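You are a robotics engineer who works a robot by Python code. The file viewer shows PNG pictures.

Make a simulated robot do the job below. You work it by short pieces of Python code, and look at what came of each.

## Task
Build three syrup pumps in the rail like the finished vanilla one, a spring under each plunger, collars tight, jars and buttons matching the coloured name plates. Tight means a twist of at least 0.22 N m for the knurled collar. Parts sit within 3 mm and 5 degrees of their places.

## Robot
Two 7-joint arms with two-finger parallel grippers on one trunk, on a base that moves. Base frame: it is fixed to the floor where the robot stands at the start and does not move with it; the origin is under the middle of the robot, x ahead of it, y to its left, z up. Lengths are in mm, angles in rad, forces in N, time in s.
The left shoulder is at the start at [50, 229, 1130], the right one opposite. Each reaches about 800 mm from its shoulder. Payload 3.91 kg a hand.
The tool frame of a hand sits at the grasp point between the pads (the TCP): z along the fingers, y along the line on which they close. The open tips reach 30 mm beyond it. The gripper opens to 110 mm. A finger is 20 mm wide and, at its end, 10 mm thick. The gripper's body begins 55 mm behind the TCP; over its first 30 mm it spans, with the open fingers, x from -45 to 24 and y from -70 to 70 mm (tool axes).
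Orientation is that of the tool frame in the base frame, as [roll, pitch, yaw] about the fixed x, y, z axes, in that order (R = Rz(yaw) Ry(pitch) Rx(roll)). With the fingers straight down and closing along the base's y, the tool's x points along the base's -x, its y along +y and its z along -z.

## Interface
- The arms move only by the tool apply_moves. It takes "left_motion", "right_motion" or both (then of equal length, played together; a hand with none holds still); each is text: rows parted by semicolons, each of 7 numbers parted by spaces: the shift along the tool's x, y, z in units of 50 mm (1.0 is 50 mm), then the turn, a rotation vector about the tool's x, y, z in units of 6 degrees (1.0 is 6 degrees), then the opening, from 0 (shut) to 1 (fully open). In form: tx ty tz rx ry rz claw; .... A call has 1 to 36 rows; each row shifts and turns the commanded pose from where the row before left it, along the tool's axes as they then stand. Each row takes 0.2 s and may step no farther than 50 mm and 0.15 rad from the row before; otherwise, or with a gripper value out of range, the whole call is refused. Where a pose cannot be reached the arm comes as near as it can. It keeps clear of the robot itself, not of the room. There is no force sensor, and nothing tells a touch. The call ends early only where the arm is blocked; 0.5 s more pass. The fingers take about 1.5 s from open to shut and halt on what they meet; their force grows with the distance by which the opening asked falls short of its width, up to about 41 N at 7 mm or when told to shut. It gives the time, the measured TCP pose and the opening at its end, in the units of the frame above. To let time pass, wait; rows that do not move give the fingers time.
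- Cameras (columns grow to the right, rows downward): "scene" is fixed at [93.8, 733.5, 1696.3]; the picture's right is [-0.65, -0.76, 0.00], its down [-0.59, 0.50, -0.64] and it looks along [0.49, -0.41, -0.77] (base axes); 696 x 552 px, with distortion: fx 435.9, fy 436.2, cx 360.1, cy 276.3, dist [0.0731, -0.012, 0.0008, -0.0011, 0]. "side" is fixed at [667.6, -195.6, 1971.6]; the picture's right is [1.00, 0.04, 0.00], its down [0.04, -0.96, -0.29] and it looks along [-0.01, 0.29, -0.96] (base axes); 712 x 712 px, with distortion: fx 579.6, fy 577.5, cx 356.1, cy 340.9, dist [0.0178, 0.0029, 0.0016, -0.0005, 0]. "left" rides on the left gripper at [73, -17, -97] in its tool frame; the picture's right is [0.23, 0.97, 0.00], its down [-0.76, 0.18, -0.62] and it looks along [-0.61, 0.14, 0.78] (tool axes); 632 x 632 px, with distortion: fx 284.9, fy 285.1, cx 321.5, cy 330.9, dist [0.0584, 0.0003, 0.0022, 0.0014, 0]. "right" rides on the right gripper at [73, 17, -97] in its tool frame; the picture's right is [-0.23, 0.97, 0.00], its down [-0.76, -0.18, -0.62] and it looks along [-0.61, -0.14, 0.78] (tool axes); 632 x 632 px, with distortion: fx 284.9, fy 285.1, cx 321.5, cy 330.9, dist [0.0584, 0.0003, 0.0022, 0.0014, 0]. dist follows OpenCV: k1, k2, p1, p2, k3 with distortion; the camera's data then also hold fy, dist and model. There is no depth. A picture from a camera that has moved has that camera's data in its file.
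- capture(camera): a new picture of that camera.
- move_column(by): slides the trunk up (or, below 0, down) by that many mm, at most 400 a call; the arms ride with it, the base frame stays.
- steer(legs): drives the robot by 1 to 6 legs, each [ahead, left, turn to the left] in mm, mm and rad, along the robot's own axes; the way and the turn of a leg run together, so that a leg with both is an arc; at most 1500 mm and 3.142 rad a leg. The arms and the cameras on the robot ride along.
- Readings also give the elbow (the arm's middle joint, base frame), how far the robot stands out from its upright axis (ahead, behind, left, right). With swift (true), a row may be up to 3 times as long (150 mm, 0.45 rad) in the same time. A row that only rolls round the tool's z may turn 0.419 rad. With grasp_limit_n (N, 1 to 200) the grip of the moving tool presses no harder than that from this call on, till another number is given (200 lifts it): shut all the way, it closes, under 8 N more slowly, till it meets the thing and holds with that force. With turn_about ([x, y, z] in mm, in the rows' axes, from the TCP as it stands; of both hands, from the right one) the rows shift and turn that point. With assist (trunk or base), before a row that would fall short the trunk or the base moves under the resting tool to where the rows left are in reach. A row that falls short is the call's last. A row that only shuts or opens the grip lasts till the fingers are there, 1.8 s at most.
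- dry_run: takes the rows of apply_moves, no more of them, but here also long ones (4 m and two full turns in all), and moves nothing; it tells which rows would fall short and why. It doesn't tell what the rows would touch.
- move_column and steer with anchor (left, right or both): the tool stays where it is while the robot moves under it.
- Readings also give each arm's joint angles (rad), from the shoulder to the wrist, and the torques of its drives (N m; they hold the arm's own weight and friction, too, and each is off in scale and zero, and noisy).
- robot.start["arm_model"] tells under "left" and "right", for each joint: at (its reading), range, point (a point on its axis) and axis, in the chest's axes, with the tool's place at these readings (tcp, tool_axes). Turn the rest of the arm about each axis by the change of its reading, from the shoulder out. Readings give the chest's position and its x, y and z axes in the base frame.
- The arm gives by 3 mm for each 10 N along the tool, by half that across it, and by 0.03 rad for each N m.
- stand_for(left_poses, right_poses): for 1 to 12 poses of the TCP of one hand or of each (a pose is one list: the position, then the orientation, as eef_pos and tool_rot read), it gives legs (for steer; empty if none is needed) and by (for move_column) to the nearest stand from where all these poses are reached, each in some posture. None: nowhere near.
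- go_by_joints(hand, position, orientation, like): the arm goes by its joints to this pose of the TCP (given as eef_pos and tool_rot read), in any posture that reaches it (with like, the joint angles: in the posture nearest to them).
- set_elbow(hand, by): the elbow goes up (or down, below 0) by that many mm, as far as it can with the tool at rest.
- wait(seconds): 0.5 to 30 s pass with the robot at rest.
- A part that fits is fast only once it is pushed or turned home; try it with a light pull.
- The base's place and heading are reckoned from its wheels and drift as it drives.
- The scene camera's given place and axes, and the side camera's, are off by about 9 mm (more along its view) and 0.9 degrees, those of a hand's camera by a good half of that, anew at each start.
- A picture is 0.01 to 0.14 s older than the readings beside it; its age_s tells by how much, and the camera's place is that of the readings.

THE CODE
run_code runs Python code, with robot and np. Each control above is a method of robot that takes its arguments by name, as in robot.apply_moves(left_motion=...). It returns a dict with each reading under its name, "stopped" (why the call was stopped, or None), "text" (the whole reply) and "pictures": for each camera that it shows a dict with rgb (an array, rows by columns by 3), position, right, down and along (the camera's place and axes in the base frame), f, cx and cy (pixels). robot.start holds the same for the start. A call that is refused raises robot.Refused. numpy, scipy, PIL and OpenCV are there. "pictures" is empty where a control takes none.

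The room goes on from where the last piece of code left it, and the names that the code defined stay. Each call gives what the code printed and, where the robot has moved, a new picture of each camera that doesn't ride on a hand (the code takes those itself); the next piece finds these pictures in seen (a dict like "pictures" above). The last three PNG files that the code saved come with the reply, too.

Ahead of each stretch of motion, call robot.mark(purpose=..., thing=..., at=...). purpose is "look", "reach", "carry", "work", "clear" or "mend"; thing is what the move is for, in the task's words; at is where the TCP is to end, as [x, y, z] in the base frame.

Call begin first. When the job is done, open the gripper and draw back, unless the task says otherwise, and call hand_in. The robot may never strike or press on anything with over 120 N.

Request:
begin()

```text
The code runs in /workdir/runs/start0.
time: 0.0
left_eef_pos: [367.9, 195.2, 1059.1]
left_tool_rot: [-3.14, 0.0, -3.138]
left_opening: 109.9
left_joint angles: [1.82, 0.918, -1.442, 2.089, 1.869, -1.775, 1.213]
left_joint torques: [10.67, -0.93, 5.46, -2.72, -0.24, 0.19, -0.02]
left_elbow: [247.3, 462.3, 1181.6]
right_eef_pos: [402.2, -106.0, 1087.7]
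right_tool_rot: [-3.141, -0.002, 3.141]
right_opening: 109.9
right_joint angles: [1.752, 0.564, -1.309, 1.84, -1.316, 1.869, -1.808]
right_joint torques: [12.37, 0.56, 6.63, -1.84, -0.02, 0.01, 0.01]
right_elbow: [315.5, -380.5, 1185.5]
trunk travel left (down, up): [-350.0, 153.0]
robot x, y, heading: [-1.6, 1.5, 0.002]
stands out: [448.0, 295.0, 525.0, 442.0]
chest position: [-0.1, -0.4, 1130.2]
chest axes: [[1.0, 0.0, 0.0], [0.0, 1.0, 0.0], [0.0, 0.0, 1.0]]
at 0 s; pictures: scene, side
```

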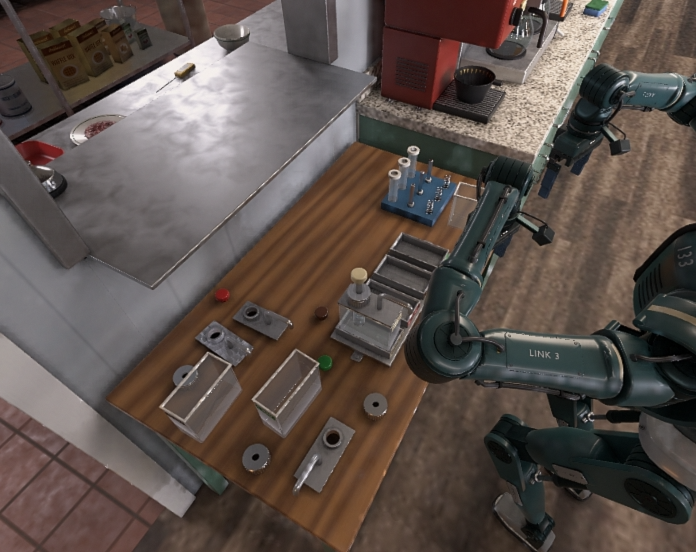

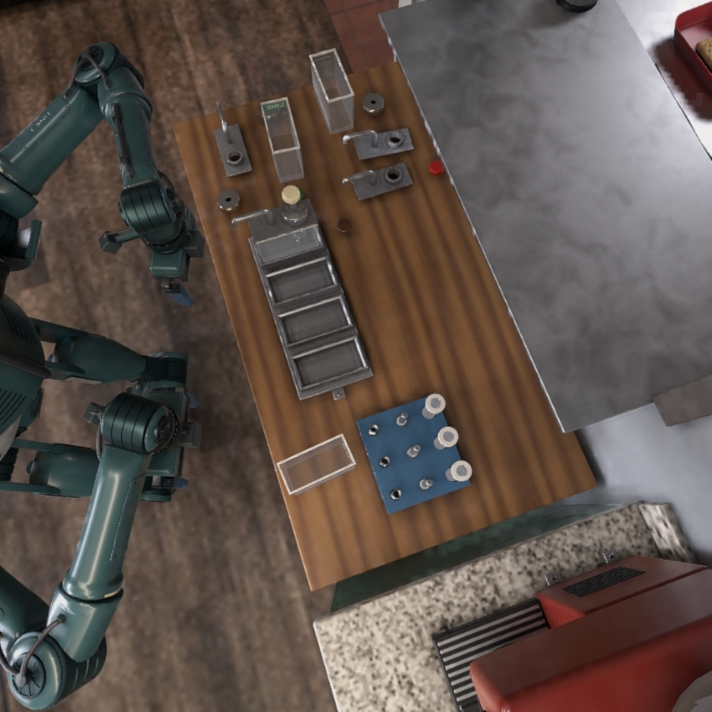

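```python
from PIL import Image
import cv2, json
print(robot.start.keys())
print(robot.start['text'])
print(robot.start['arm_model'])
P0=robot.start['pictures']
for k,v in P0.items():
    print(k,{a:b for a,b in v.items() if a!='rgb'})
def crop(p,x0,y0,x1,y1,s,name):
    im=p['rgb'] if isinstance(p,dict) else p
    c=cv2.resize(np.ascontiguousarray(im[y0:y1,x0:x1]),None,fx=s,fy=s,interpolation=cv2.INTER_CUBIC)
    Image.fromarray(c).save(name)
crop(P0['scene'],130,230,450,520,4,'a.png')
crop(P0['side'],180,30,470,300,4,'b.png')
crop(P0['side'],230,260,510,530,4,'c.png')
```

```text
dict_keys(['stopped', 'text', 'time', 'left_eef_pos', 'left_tool_rot', 'left_opening', 'left_joint angles', 'left_joint torques', 'left_elbow', 'right_eef_pos', 'right_tool_rot', 'right_opening', 'right_joint angles', 'right_joint torques', 'right_elbow', 'trunk travel left (down, up)', 'robot x, y, heading', 'stands out', 'chest position', 'chest axes', 'pictures', 'arm_model'])
time: 0.0
left_eef_pos: [367.9, 195.2, 1059.1]
left_tool_rot: [-3.14, 0.0, -3.138]
left_opening: 109.9
left_joint angles: [1.82, 0.918, -1.442, 2.089, 1.869, -1.775, 1.213]
left_joint torques: [10.67, -0.93, 5.46, -2.72, -0.24, 0.19, -0.02]
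left_elbow: [247.3, 462.3, 1181.6]
right_eef_pos: [402.2, -106.0, 1087.7]
right_tool_rot: [-3.141, -0.002, 3.141]
right_opening: 109.9
right_joint angles: [1.752, 0.564, -1.309, 1.84, -1.316, 1.869, -1.808]
right_joint torques: [12.37, 0.56, 6.63, -1.84, -0.02, 0.01, 0.01]
right_elbow: [315.5, -380.5, 1185.5]
trunk travel left (down, up): [-350.0, 153.0]
robot x, y, heading: [-1.6, 1.5, 0.002]
stands out: [448.0, 295.0, 525.0, 442.0]
chest position: [-0.1, -0.4, 1130.2]
chest axes: [[1.0, 0.0, 0.0], [0.0, 1.0, 0.0], [0.0, 0.0, 1.0]]
{'left': {'at': [1.81968, 0.91735, -1.44164, 2.08898, 1.86925, -1.77483, 1.21335], 'range': [[-1.15192, 2.96706], [-0.40143, 2.56563], [-2.56563, 2.56563], [0.03491, 2.51327], [-2.86234, 2.86234], [-2.00713, 2.00713], [-3.00197, 3.00197]], 'point': [[50.0, 164.6, 0.0], [50.0, 229.0, 0.0], [104.8, 302.8, 13.9], [247.3, 463.1, 52.8], [297.7, 382.9, 78.0], [367.8, 195.8, 119.4], [367.8, 195.8, 64.4]], 'axis': [[0.0, -1.0, 0.0], [-0.2464, 0.0, 0.9692], [-0.5892, -0.794, -0.1498], [0.3434, -0.0783, -0.9359], [-0.3435, 0.917, -0.2027], [-0.9365, -0.3508, 0.0], [-0.0001, 0.0002, 1.0]], 'slides': [False, False, False, False, False, False, False], 'tcp': [367.8, 195.8, -70.6], 'tool_axes': [[-1.0, -0.0009, -0.0001], [-0.0009, 1.0, -0.0002], [0.0001, -0.0002, -1.0]]}, 'right': {'at': [1.75249, 0.56461, -1.30917, 1.83905, -1.3165, 1.8696, -1.80781], 'range': [[-1.15192, 2.96706], [-0.40143, 2.56563], [-2.56563, 2.56563], [0.03491, 2.51327], [-2.86234, 2.86234], [-2.00713, 2.00713], [-3.00197, 3.00197]], 'point': [[50.0, -164.6, 0.0], [50.0, -229.0, 0.0], [127.3, -278.8, 14.2], [316.8, -378.6, 54.3], [356.9, -295.4, 87.3], [402.7, -105.9, 147.5], [402.7, -105.9, 92.5]], 'axis': [[0.0, -1.0, 0.0], [0.1806, 0.0, -0.9836], [0.8309, -0.5351, 0.1526], [-0.3106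, -0.2185, 0.9251], [0.2249, 0.9287, 0.2948], [-0.972, 0.235, 0.0011], [-0.001, 0.0008, -1.0]], 'slides': [False, False, False, False, False, False, False], 'tcp': [402.6, -105.8, -42.5], 'tool_axes': [[-1.0, 0.0003, 0.001], [0.0003, 1.0, 0.0008], [-0.001, 0.0008, -1.0]]}}
scene {'position': array([  93.8,  733.5, 1696.3]), 'right': array([-0.6459, -0.7634,  0.    ]), 'down': array([-0.5884,  0.4979, -0.6371]), 'along': array([ 0.4864, -0.4115, -0.7708]), 'f': 435.9, 'cx': 360.1, 'cy': 276.3, 'fy': 436.2, 'dist': array([ 0.0731, -0.012 ,  0.0008, -0.0011,  0.    ]), 'model': 'radial', 'age_s': 0.088}
right {'position': array([ 330.5,  -87.2, 1186.1]), 'right': array([0.2292, 0.9734, 0.0012]), 'down': array([ 0.7613, -0.18  ,  0.6229]), 'along': array([ 0.6066, -0.1418, -0.7823]), 'f': 284.9, 'cx': 321.5, 'cy': 330.9, 'fy': 285.1, 'dist': array([0.0584, 0.0003, 0.0022, 0.0014, 0.    ]), 'model': 'radial', 'age_s': 0.072}
left {'position': array([ 294.7,  179.1, 1157.4]), 'right': array([-0.2286,  0.9735, -0.    ]), 'down': array([0.7612, 0.1788, 0.6235]), 'along': array([ 0.607 ,  0.1425, -0.7818]), 'f': 284.9, 'cx': 321.5, 'cy': 330.9, 'fy': 285.1, 'dist': array([0.0584, 0.0003, 0.0022, 0.0014, 0.    ]), 'model': 'radial', 'age_s': 0.09}
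side {'position': array([ 667.6, -195.6, 1971.6]), 'right': array([0.9991, 0.0419, 0.    ]), 'down': array([ 0.0402, -0.9573, -0.2862]), 'along': array([-0.012 ,  0.2859, -0.9582]), 'f': 579.6, 'cx': 356.1, 'cy': 340.9, 'fy': 577.5, 'dist': array([ 0.0178,  0.0029,  0.0016, -0.0005,  0.    ]), 'model': 'radial', 'age_s': 0.09}
at 0 s; pictures: a.png, b.png, c.png
```

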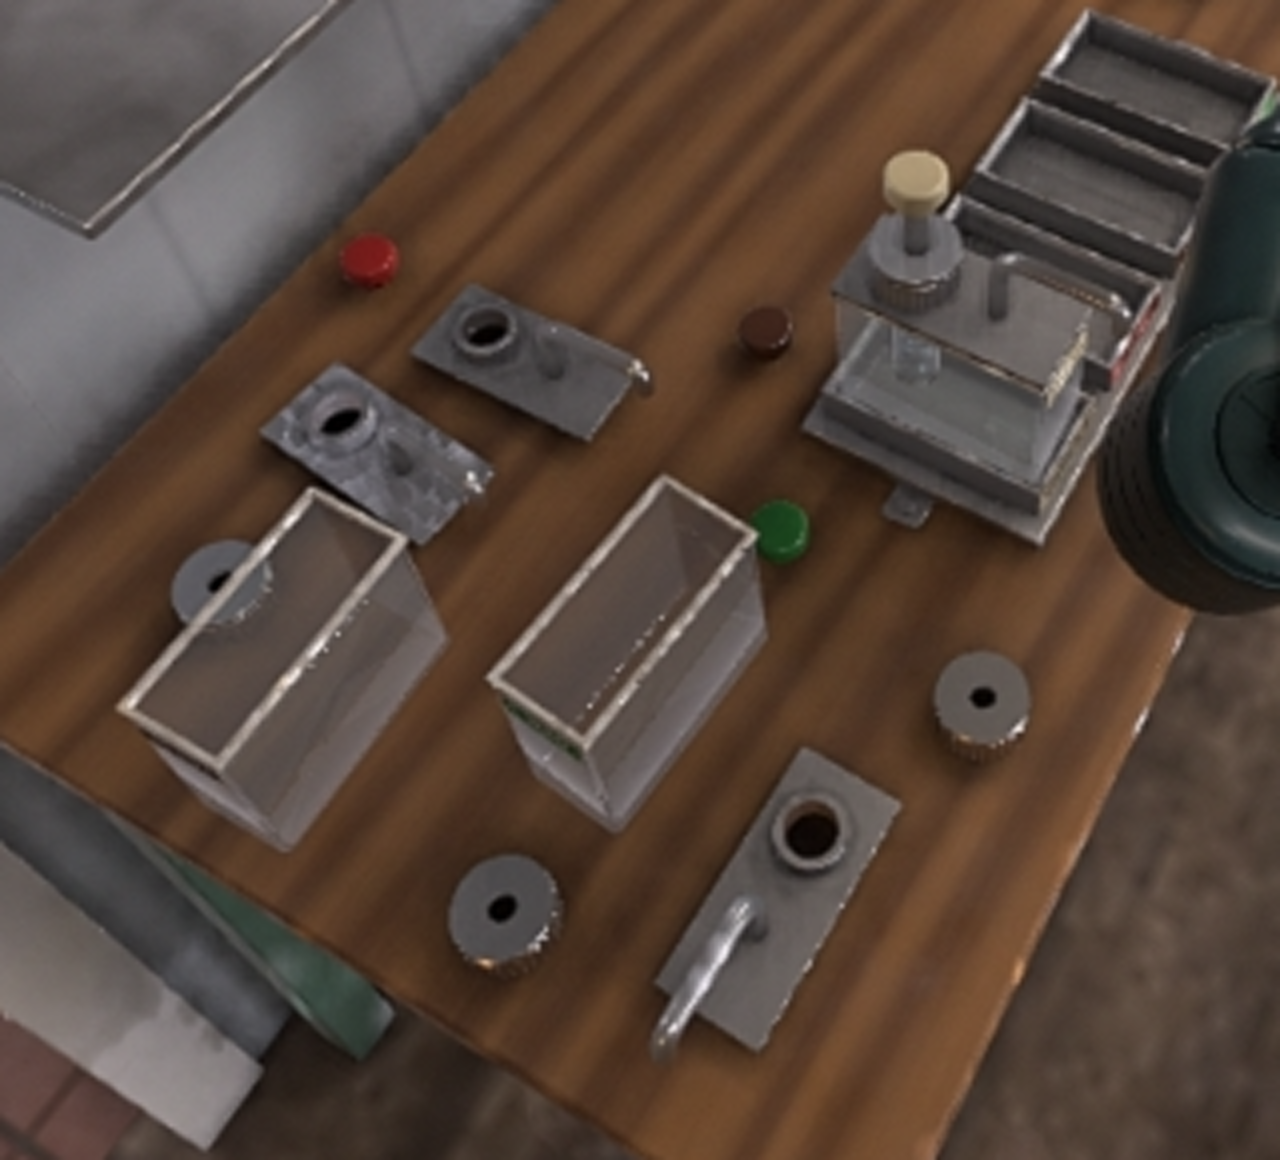

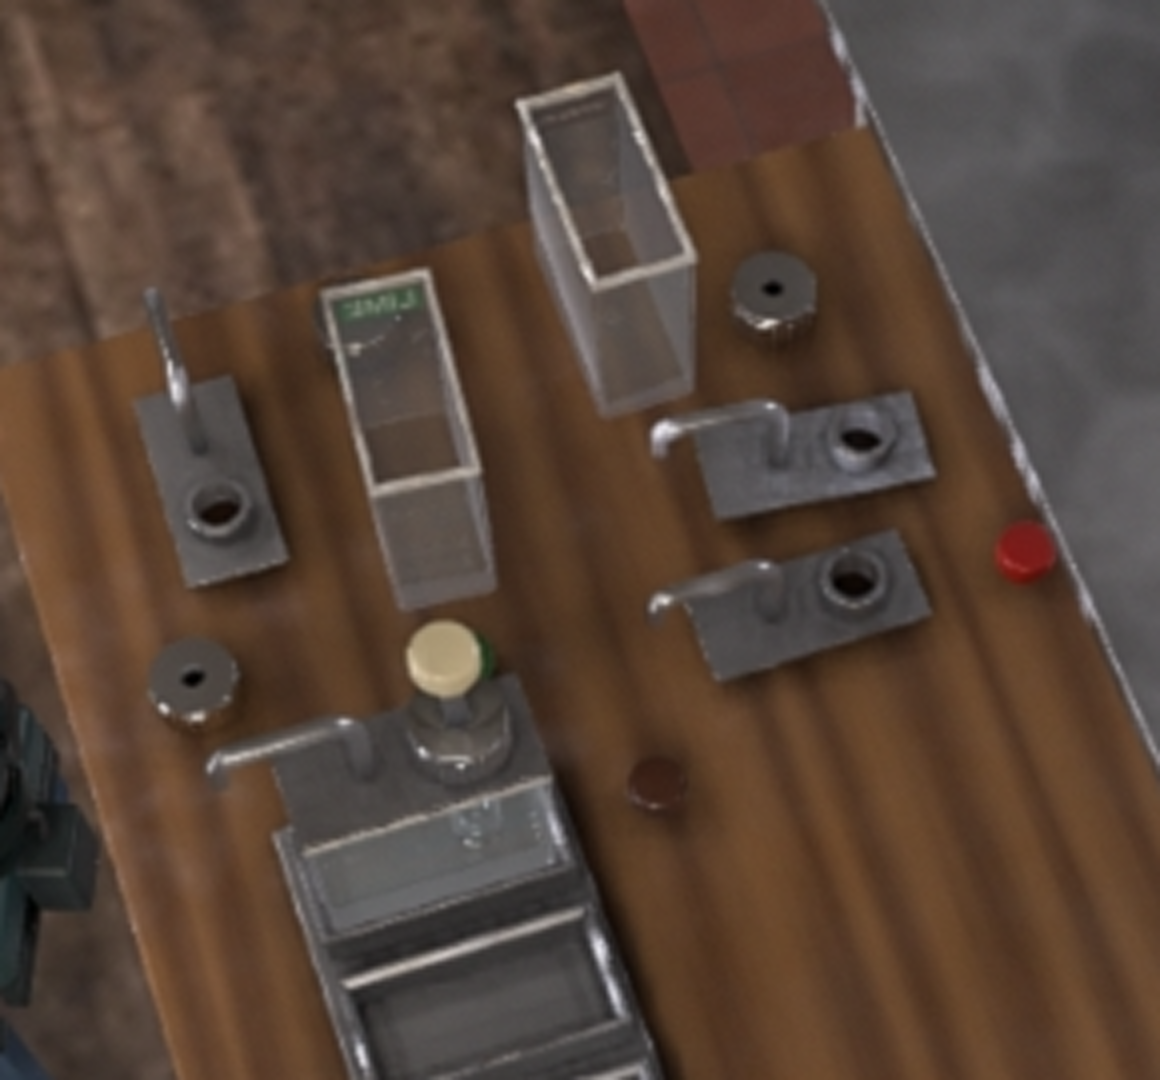

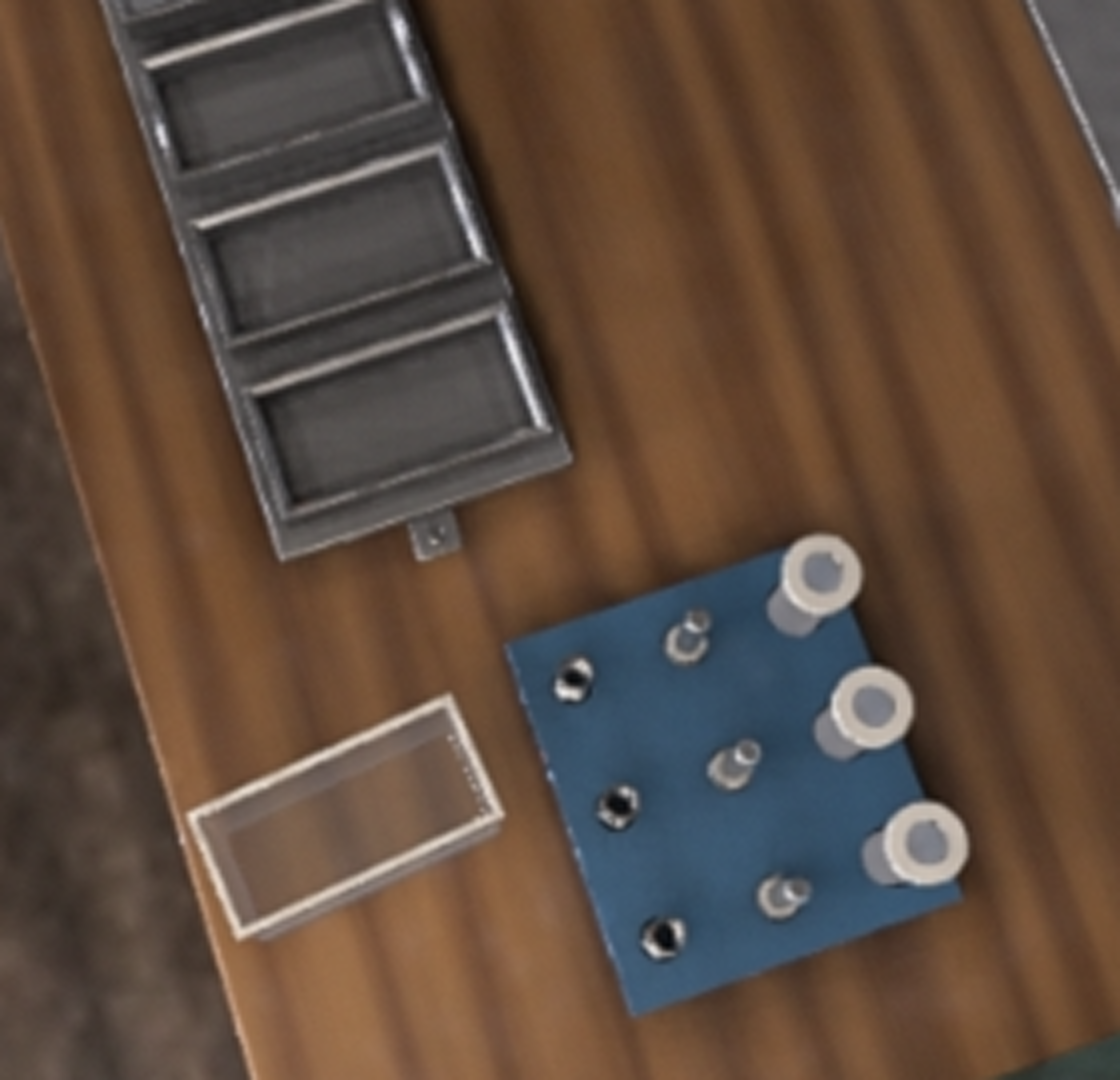

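```python
crop(P0['left'],0,0,632,632,2,'a.png')
crop(P0['right'],0,0,632,632,2,'b.png')
crop(P0['scene'],350,120,510,260,7,'c.png')
```

```text
at 0 s; pictures: a.png, b.png, c.png
```

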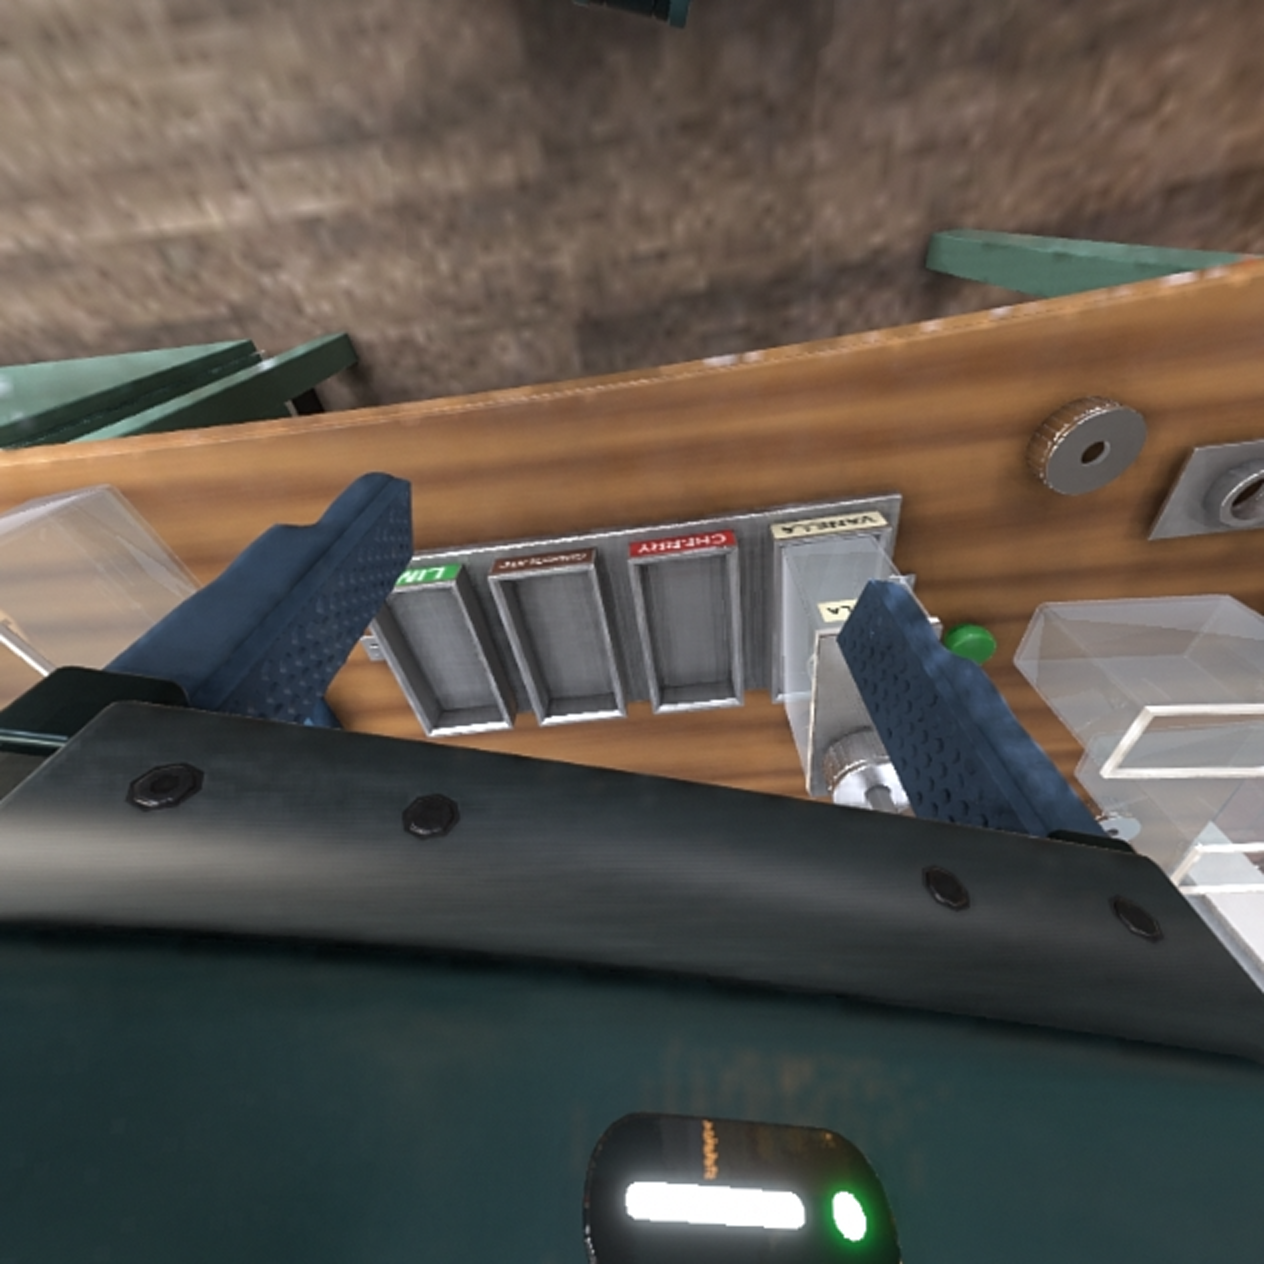

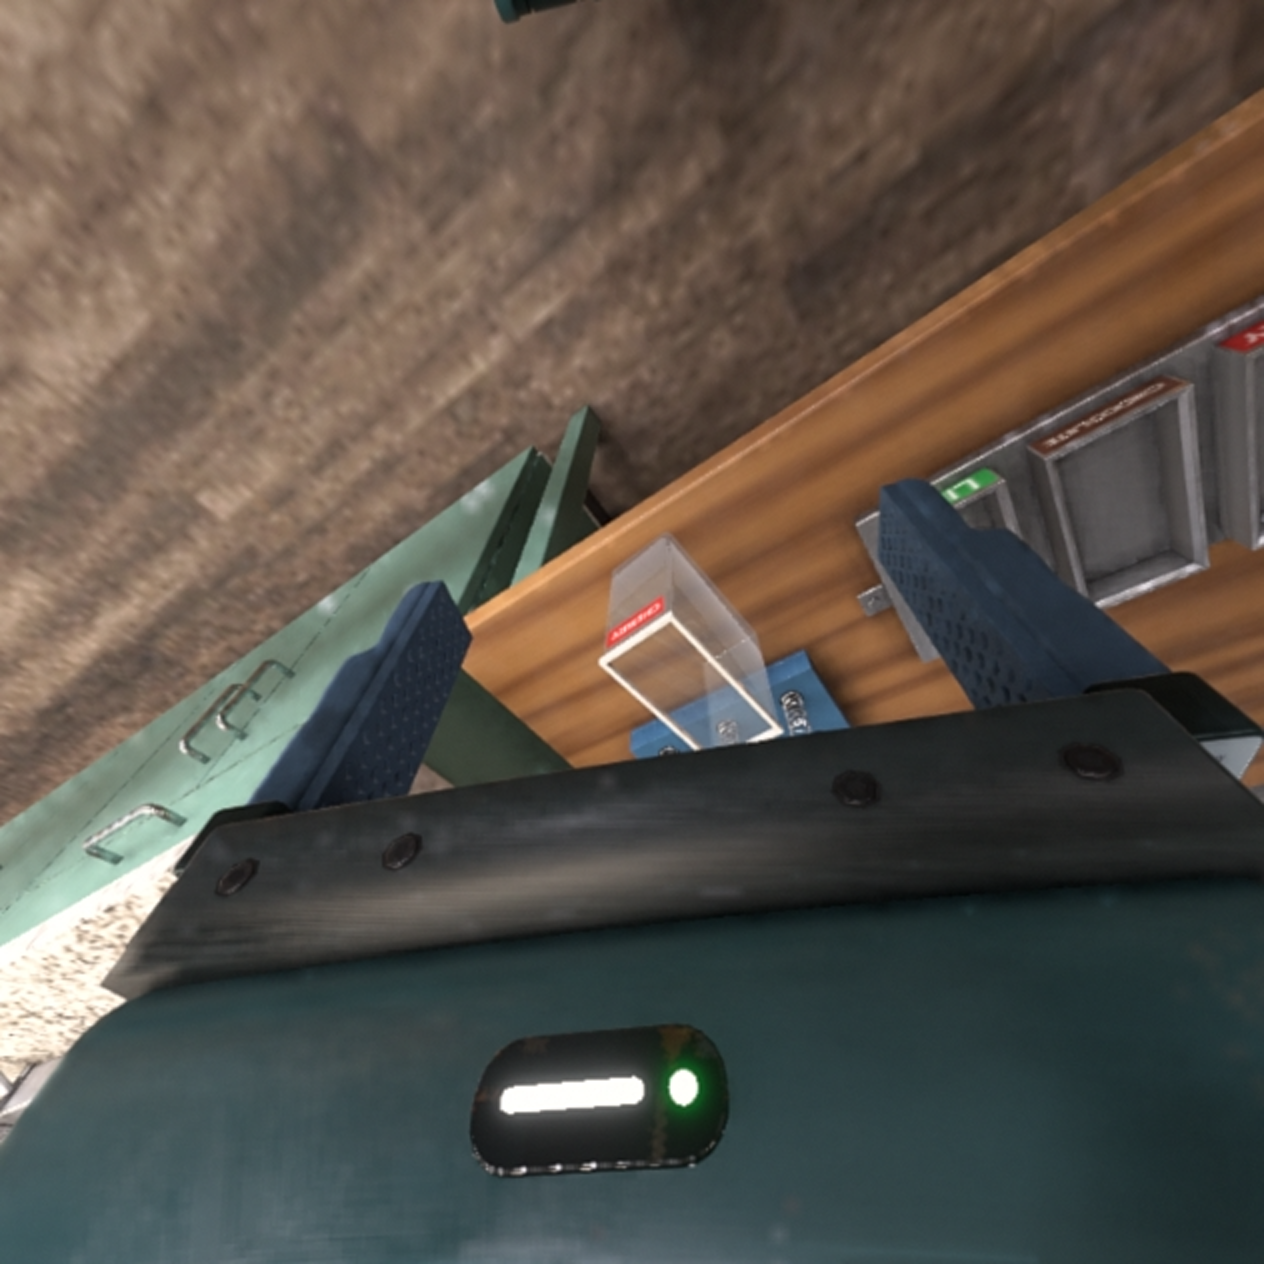

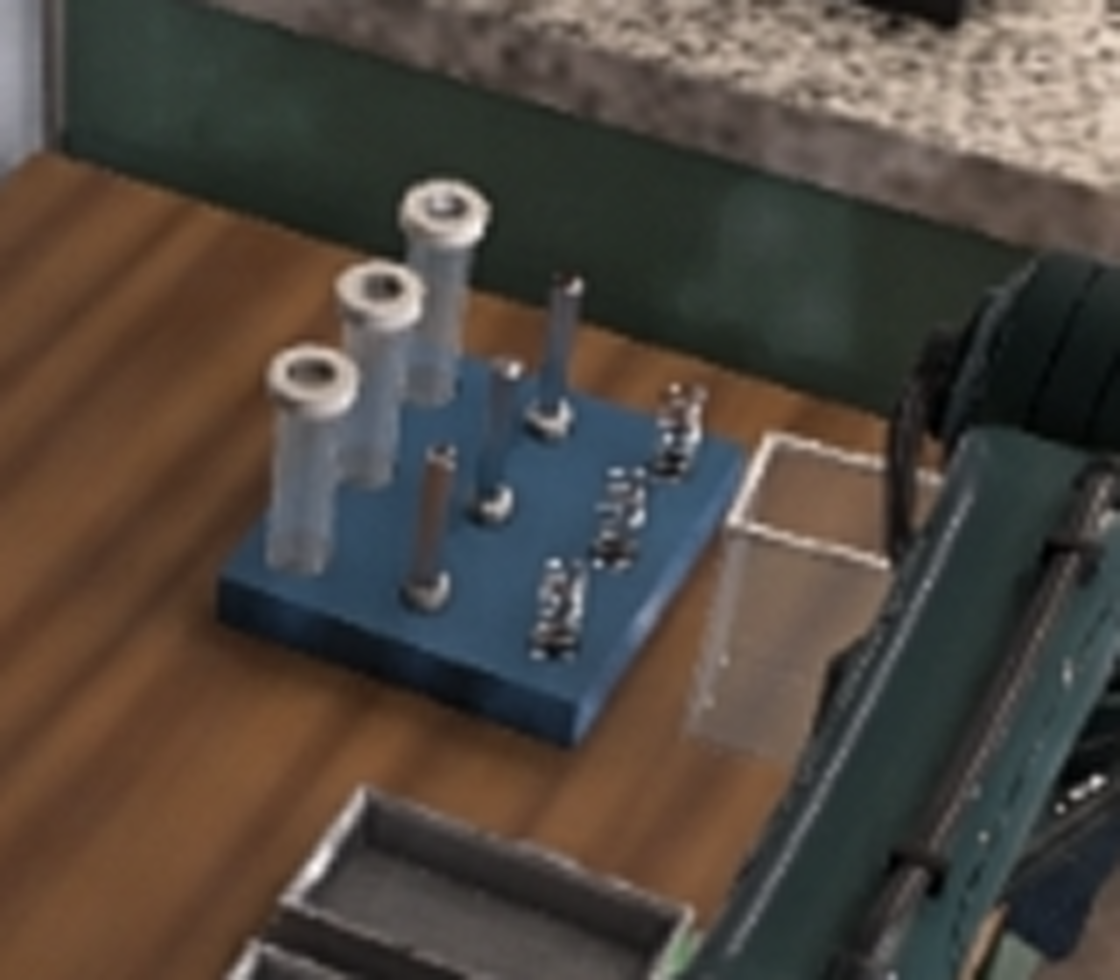

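```python
from scipy.spatial.transform import Rotation as Rot
from scipy.optimize import least_squares
from PIL import ImageDraw
def camRt(p):
    R=np.array([p['right'],p['down'],p['along']],float)
    u,s,vt=np.linalg.svd(R); R=u@vt
    return R,np.array(p['position'],float)
def Kd(p):
    return np.array([[p['f'],0,p['cx']],[0,p['fy'],p['cy']],[0,0,1.]]),np.array(p['dist'],float)
def proj(p,X):
    R,t=camRt(p); X=np.atleast_2d(np.array(X,float))
    c=(X-t)@R.T; x=c[:,0]/c[:,2]; y=c[:,1]/c[:,2]
    k1,k2,p1,p2,k3=p['dist']; r2=x*x+y*y; d=1+k1*r2+k2*r2*r2+k3*r2**3
    xd=x*d+2*p1*x*y+p2*(r2+2*x*x); yd=y*d+p1*(r2+2*y*y)+2*p2*x*y
    return np.c_[p['f']*xd+p['cx'],p['fy']*yd+p['cy']]
def ray(p,uv):
    R,t=camRt(p); K,d=Kd(p)
    n=cv2.undistortPointsIter(np.array([[uv]],float),K,d,None,None,(3,50,1e-10))[0,0]
    v=R.T@np.array([n[0],n[1],1.]); return t,v/np.linalg.norm(v)
def onz(p,uv,z):
    t,v=ray(p,uv); return t+v*(z-t[2])/v[2]
def tri(obs):
    A=np.zeros((3,3));b=np.zeros(3);rs=[]
    for p,uv in obs:
        t,v=ray(p,uv);M=np.eye(3)-np.outer(v,v);A+=M;b+=M@t;rs.append((t,M))
    X=np.linalg.solve(A,b)
    return X,[round(float(np.linalg.norm(M@(X-t))),1) for t,M in rs]
def zoom(p,x0,y0,x1,y1,s,name=None,pts=None,lines=None,step=10,gamma=1.0):
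    im=p['rgb'] if isinstance(p,dict) else p
    x0,y0,x1,y1=[int(round(a)) for a in (x0,y0,x1,y1)]
    M=np.array([[s,0,(0.5-x0)*s-0.5],[0,s,(0.5-y0)*s-0.5]],float)
    c=cv2.warpAffine(np.ascontiguousarray(im),M,(int((x1-x0)*s),int((y1-y0)*s)),flags=cv2.INTER_CUBIC)
    if gamma!=1: c=(255*(c/255.)**gamma).astype(np.uint8)
    I=Image.fromarray(c);D=ImageDraw.Draw(I)
    f=lambda u,v:((u-x0+0.5)*s-0.5,(v-y0+0.5)*s-0.5)
    if step:
        for u in range((x0//step+1)*step,x1,step):
            a=f(u,y0)[0];D.line([a,0,a,6],fill=(255,255,0));D.text((a-8,7),str(u),fill=(255,255,0))
        for v in range((y0//step+1)*step,y1,step):
            a=f(x0,v)[1];D.line([0,a,6,a],fill=(255,255,0));D.text((8,a-5),str(v),fill=(255,255,0))
    if pts is not None:
        for q in pts:
            a,b=f(*q);D.line([a-4,b,a+4,b],fill=(255,0,255));D.line([a,b-4,a,b+4],fill=(255,0,255))
    if lines is not None:
        for L in lines:
            D.line([f(*q) for q in L],fill=(0,255,255),width=1)
    if name: I.save(name)
    return I
np.set_printoptions(precision=1,suppress=True,linewidth=160)
sc=lambda x,y:(130+(x+.5)/4-.5,230+(y+.5)/4-.5)
sb=lambda x,y:(180+(x+.5)/4-.5,30+(y+.5)/4-.5)
sc2=lambda x,y:(350+(x+.5)/7-.5,120+(y+.5)/7-.5)
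sb2=lambda x,y:(230+(x+.5)/4-.5,260+(y+.5)/4-.5)
h2=lambda x,y:((x+.5)/2-.5,(y+.5)/2-.5)
S,T,L0,R0=P0['scene'],P0['side'],P0['left'],P0['right']
C={
'red':[(S,sc(369,256)),(T,sb(1026,547))],
'brown':[(S,sc(765,327)),(T,sb(657,779))],
'vanbtn':[(S,sc(916,175)),(T,sb(443,653))],
'collarA':[(S,sc(983,697)),(T,sb(193,679)),(L0,h2(1093,451))],
'collarC':[(S,sc(222,583)),(T,sb(772,289))],
'neck1':[(S,sc(809,829)),(T,sb(218,508))],
'neck2':[(S,sc(484,329)),(T,sb(854,578))],
'neck3':[(S,sc(338,417)),(T,sb(861,434))],
'lime1':[(S,sc(665,478)),(T,sb(477,471)),(L0,h2(1104,775))],
'lime2':[(S,sc(756,537)),(T,sb(373,490)),(L0,h2(1147,708))],
'lime3':[(S,sc(585,747)),(T,sb(325,291))],
'lime4':[(S,sc(491,680)),(T,sb(428,272))],
'choc1':[(S,sc(312,490)),(T,sb(693,257))],
'choc2':[(S,sc(405,541)),(T,sb(595,285))],
'choc3':[(S,sc(220,767)),(T,sb(520,103))],
'choc4':[(S,sc(122,708)),(T,sb(618,76))],
'cyl1':[(S,sc2(312,372)),(T,sb2(822,573))],
'cyl2':[(S,sc2(380,287)),(T,sb2(873,706))],
'cyl3':[(S,sc2(445,205)),(T,sb2(927,842))],
'pl1':[(S,sc2(441,455)),(T,sb2(698,621))],
'pl2':[(S,sc2(509,368)),(T,sb2(747,752))],
'pl3':[(S,sc2(568,284)),(T,sb2(797,889))],
'rack1':[(S,sc2(578,700)),(T,sb2(507,646)),(R0,h2(803,668))],
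'cher1':[(S,sc2(728,520)),(T,sb2(448,698)),(R0,h2(782,733))],
'railFL':[(S,sc(1042,543)),(T,sb(274,833)),(L0,h2(901,496))],
'pocket4':[(S,sc(1090,12)),(T,sb2(548,425)),(L0,h2(428,736))],
'tableFL':[(S,(345,552)),(T,(175,125))],
'tableBL':[(S,(108,398)),(T,(399,62))],
'tableBR':[(S,(357,142)),(T,(597,484))],
'shelfR':[(S,(377,79)),(T,(563,432))],
'shelfL':[(S,(152,287)),(T,(379,14))],
}
for k,v in C.items(): print(k,*tri(v))
```

```text
red [818.  567.2 829.2] [1.7, 1.7]
brown [616.8 412.8 828.6] [1.9, 1.9]
vanbtn [ 524.2  370.4 1023.1] [2.3, 2.3]
collarA [355.3 463.3 817.5] [7.5, 5.1, 8.3]
collarC [669.1 733.4 831.8] [2.3, 2.3]
neck1 [361.4 574.5 828.9] [4.0, 4.0]
neck2 [722.  542.4 831.5] [2.7, 2.7]
neck3 [723.5 637.5 830.6] [2.4, 2.4]
lime1 [518.8 540.7 908.9] [8.0, 6.0, 8.5]
lime2 [463.6 525.5 907.5] [7.2, 7.1, 9.2]
lime3 [428.7 647.1 922.4] [1.6, 1.6]
lime4 [483.3 662.4 922.1] [2.1, 2.1]
choc1 [625.8 677.6 923.4] [2.4, 2.4]
choc2 [573.  657.5 922. ] [1.2, 1.2]
choc3 [525.7 773.5 924.3] [1.7, 1.7]
choc4 [579.  794.1 924.8] [2.0, 2.0]
cyl1 [804.2   4.5 929.1] [1.4, 1.4]
cyl2 [826.9 -54.9 929.6] [1.3, 1.3]
cyl3 [ 849.6 -113.9  931.1] [0.7, 0.7]
pl1 [749.6 -16.8 909.7] [1.2, 1.2]
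pl2 [771.8 -76.3 910.6] [0.1, 0.1]
pl3 [ 794.9 -135.4  911.3] [0.5, 0.5]
rack1 [661.  -23.7 823. ] [9.9, 4.2, 10.4]
cher1 [635.  -59.9 914.5] [9.0, 1.7, 9.2]
railFL [405.4 375.8 807.6] [6.2, 4.1, 7.7]
pocket4 [675.2  86.9 832.2] [8.1, 5.6, 10.0]
tableFL [204.6 671.1 801.5] [1.8, 1.8]
tableBL [732.2 871.6 813.4] [7.1, 7.1]
tableBR [1127.1 -121.9  813.5] [4.0, 4.0]
shelfR [ 968.   -66.5 1109.6] [0.4, 0.4]
shelfL [ 673.2  702.3 1108.1] [0.7, 0.7]
at 0 s; pictures: none, as the robot has not moved
```

```python
def pose_of(r,h):
    return np.array(r[h+'_eef_pos'],float),Rot.from_euler('xyz',r[h+'_tool_rot']).as_matrix()
def toolpts(r,h):
    p,R=pose_of(r,h); o=r[h+'_opening']/2
    L=[]
    for s in (1,-1):
        q=np.array([[10,s*o,30],[-10,s*o,30],[-10,s*(o+10),30],[10,s*(o+10),30],[10,s*o,30],[10,s*o,-30]])
        L.append(q@R.T+p)
    q=np.array([[24,70,-55],[-45,70,-55],[-45,-70,-55],[24,-70,-55],[24,70,-55]]);L.append(q@R.T+p)
    return L
r0=robot.start
zoom(T,0,160,260,560,3,'a.png',lines=[proj(T,q) for h in('left','right') for q in toolpts(r0,h)],step=20,gamma=0.6)
zoom(S,420,40,696,552,2.4,'b.png',lines=[proj(S,q) for h in('left','right') for q in toolpts(r0,h)],step=20,gamma=0.6)
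zoom(L0,40,200,600,460,2.5,'c.png',lines=[proj(L0,q) for h in('left',) for q in toolpts(r0,h)],step=20,gamma=0.7)
```

```text
at 0 s; pictures: a.png, b.png, c.png
```

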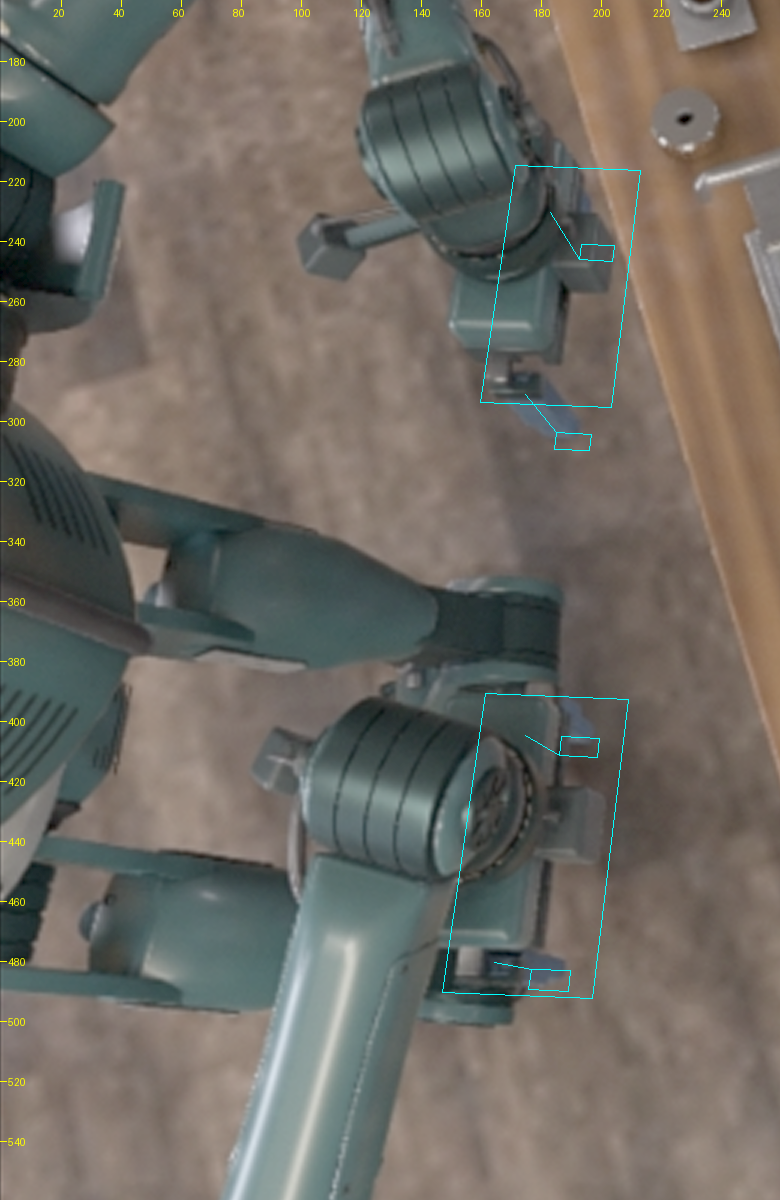

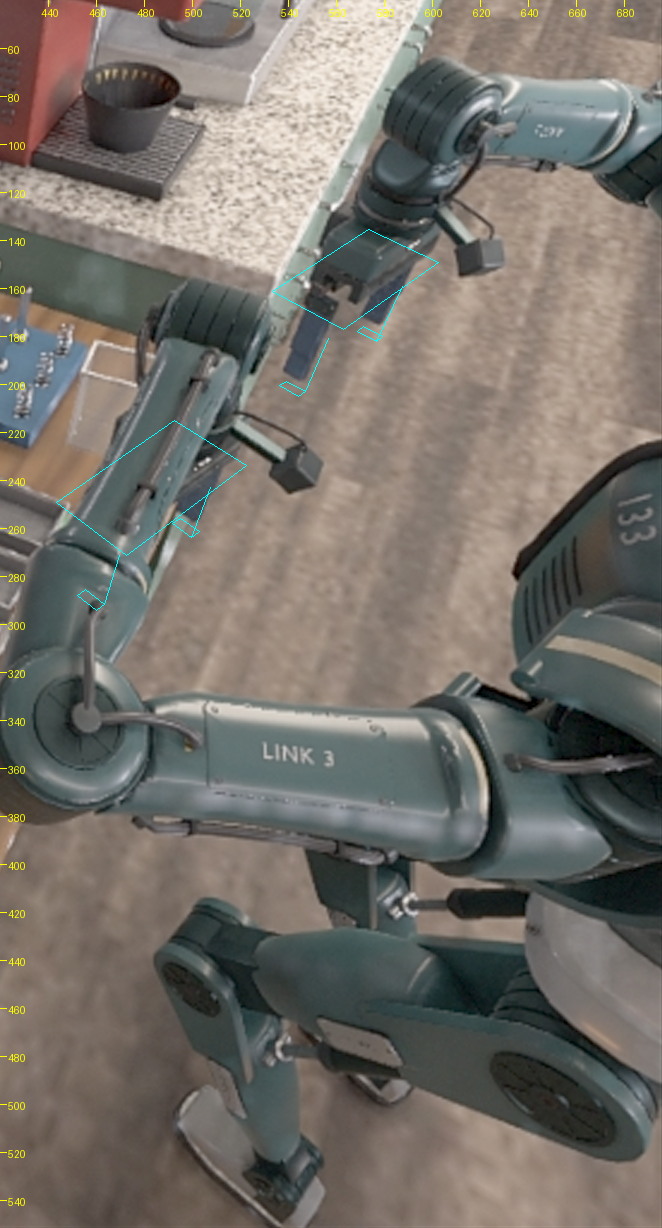

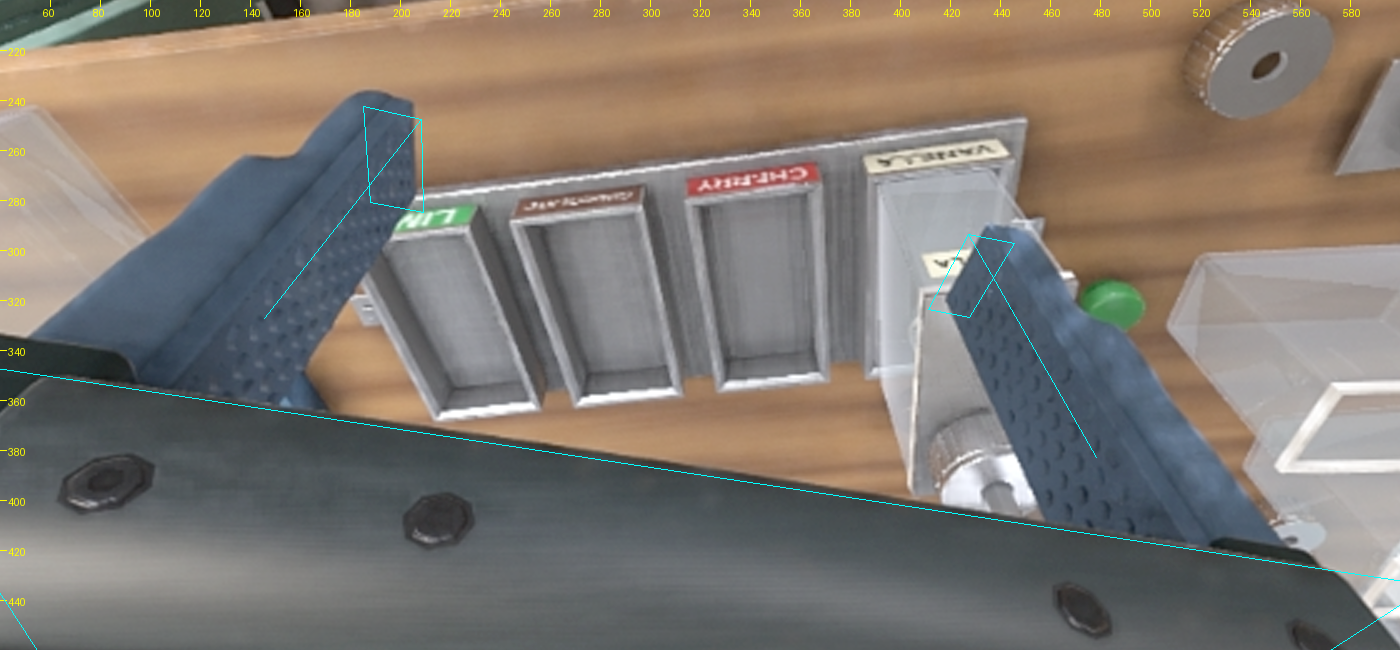

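```python
zoom(T,215,175,345,305,9,'a.png',gamma=0.7)
zoom(T,255,290,385,420,9,'b.png',gamma=0.7)
zoom(S,320,225,460,375,8,'c.png',gamma=0.7)
```

```text
at 0 s; pictures: a.png, b.png, c.png
```

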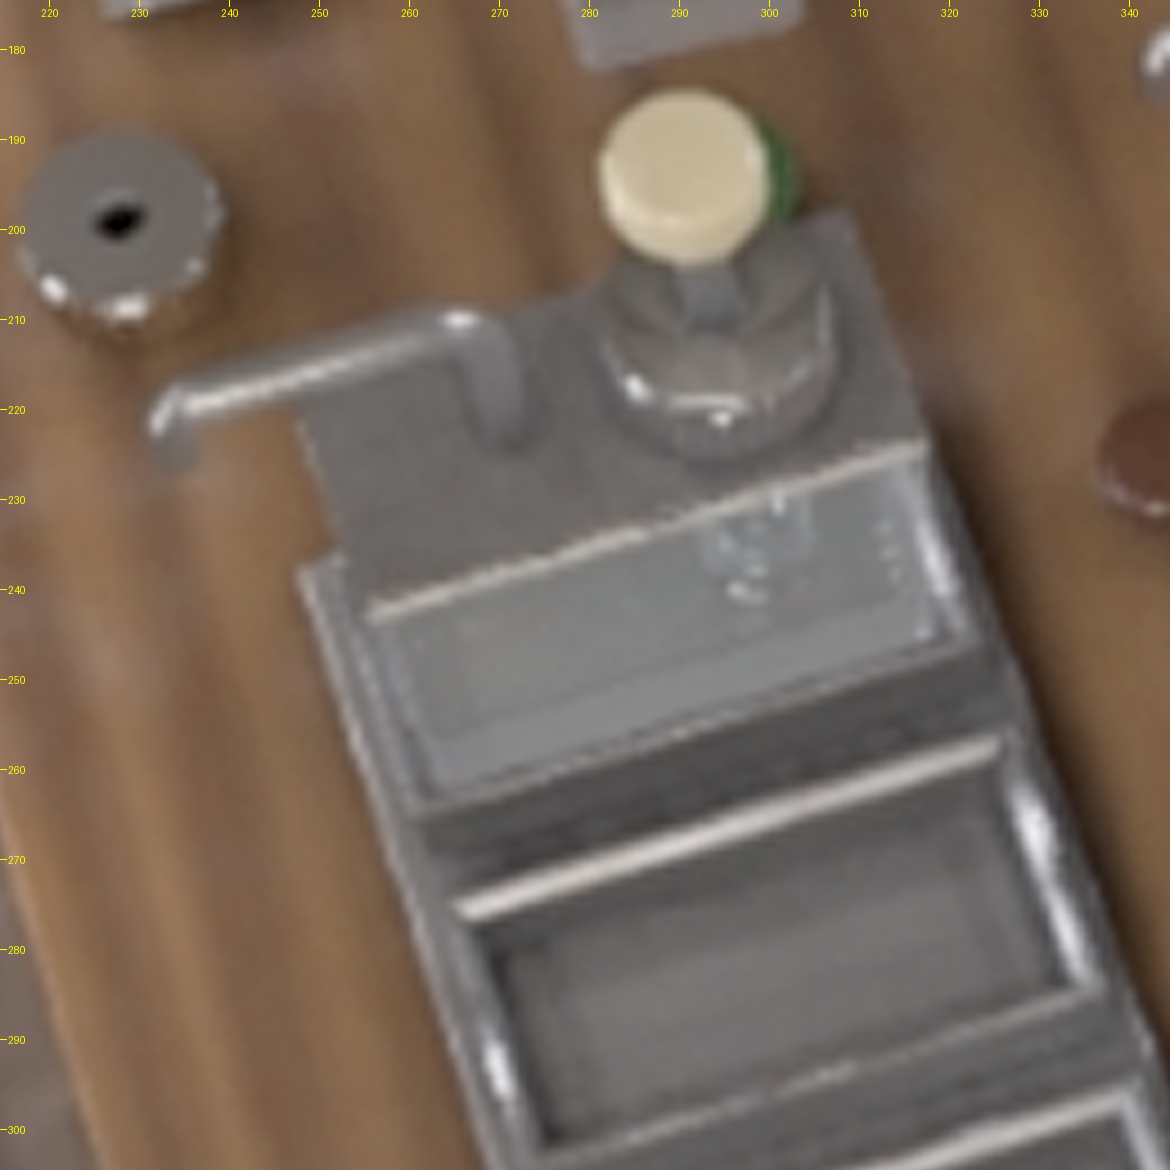

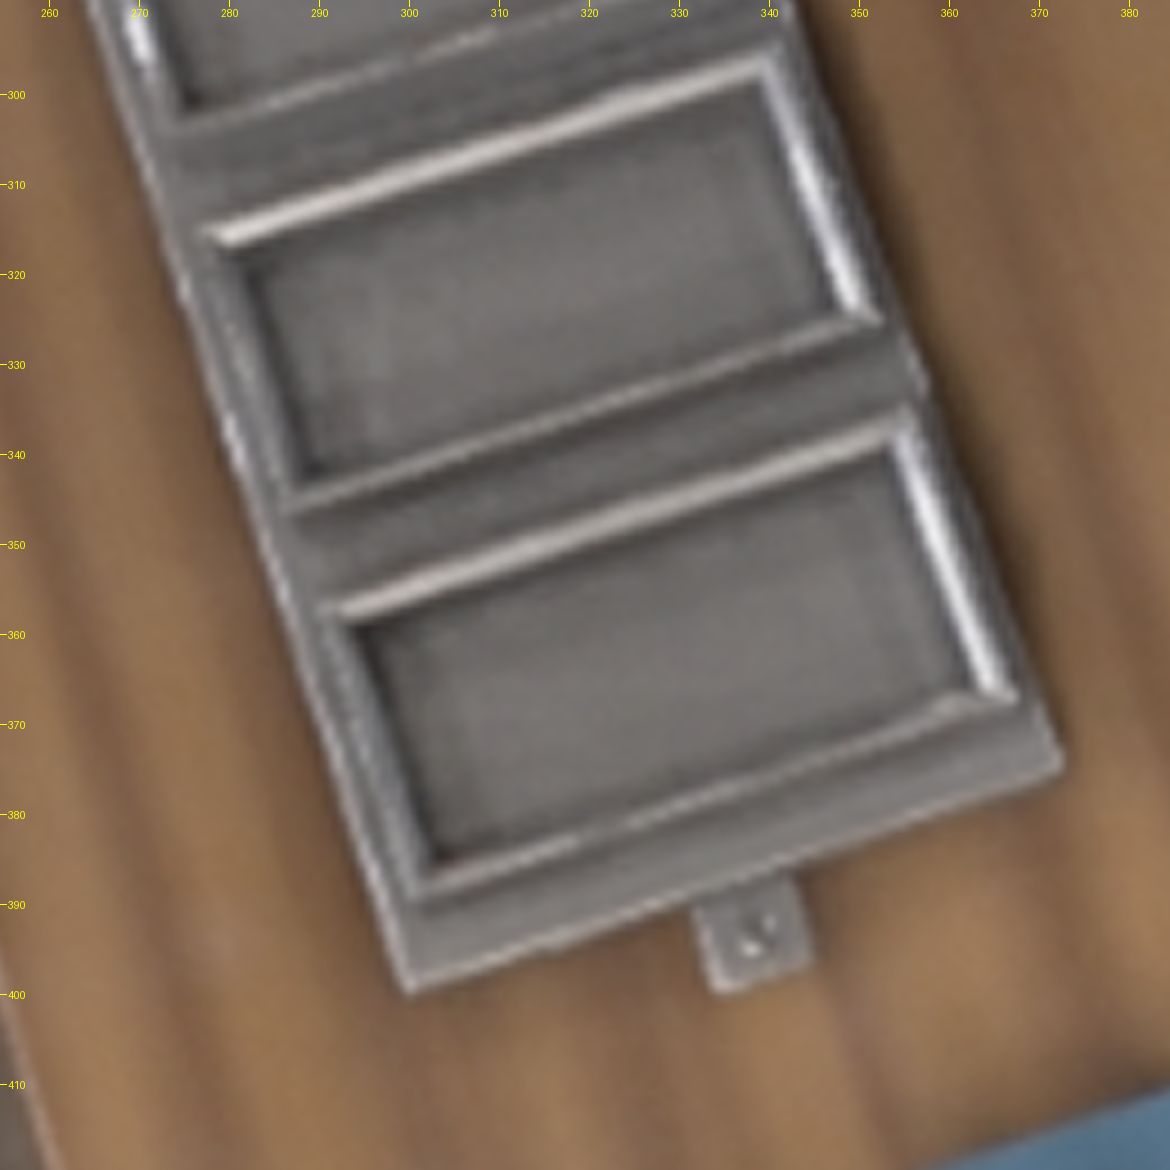

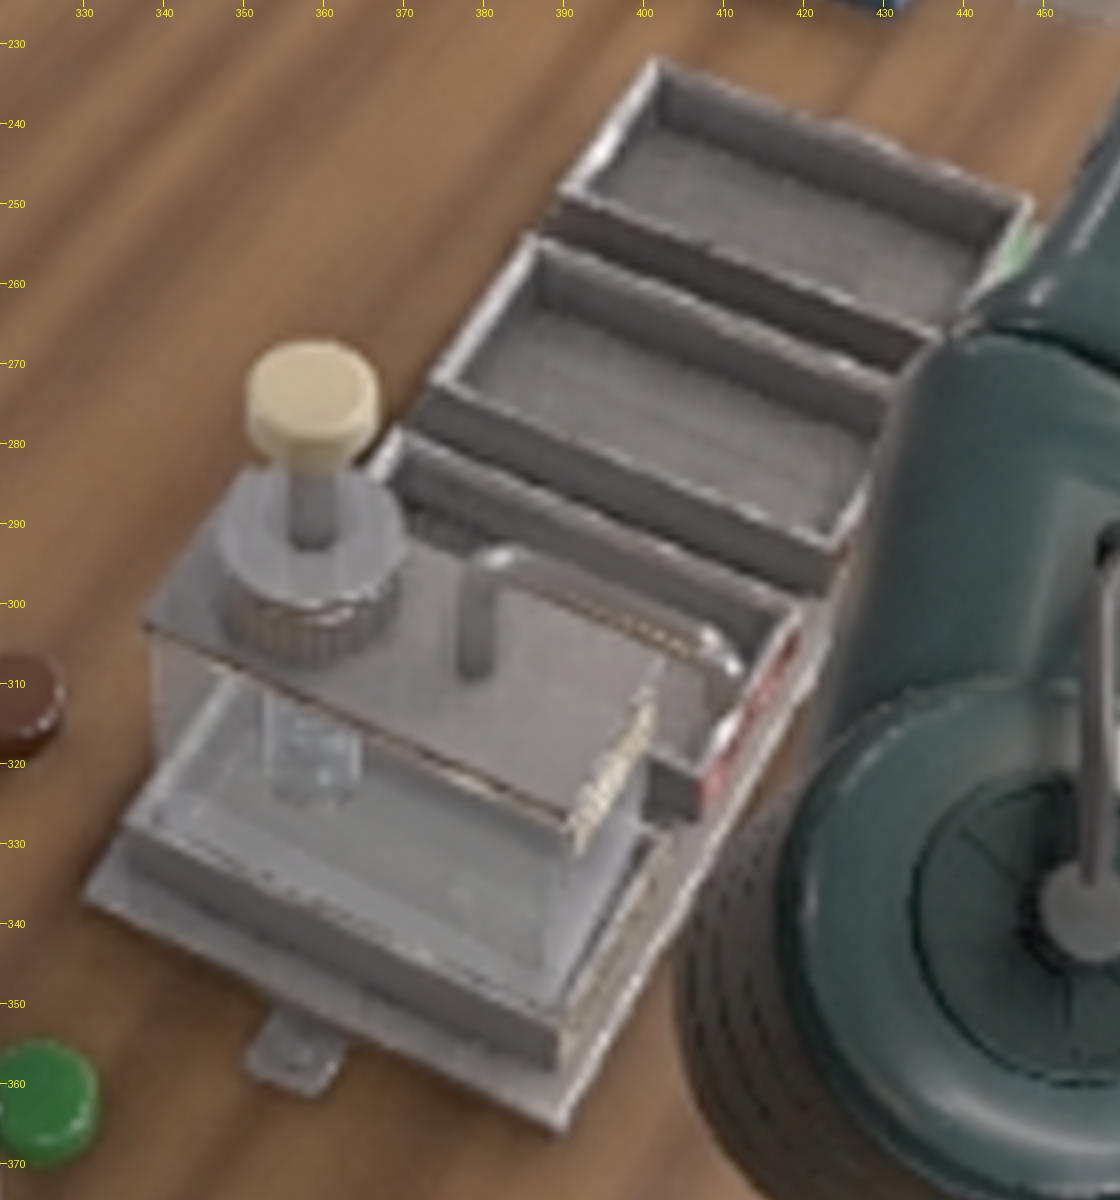

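```python
zoom(L0,160,225,330,385,7,'a.png',gamma=0.8)
zoom(L0,305,225,500,410,6,'b.png',gamma=0.8)
zoom(R0,410,150,632,345,5.5,'c.png',gamma=0.7)
```

```text
at 0 s; pictures: a.png, b.png, c.png
```

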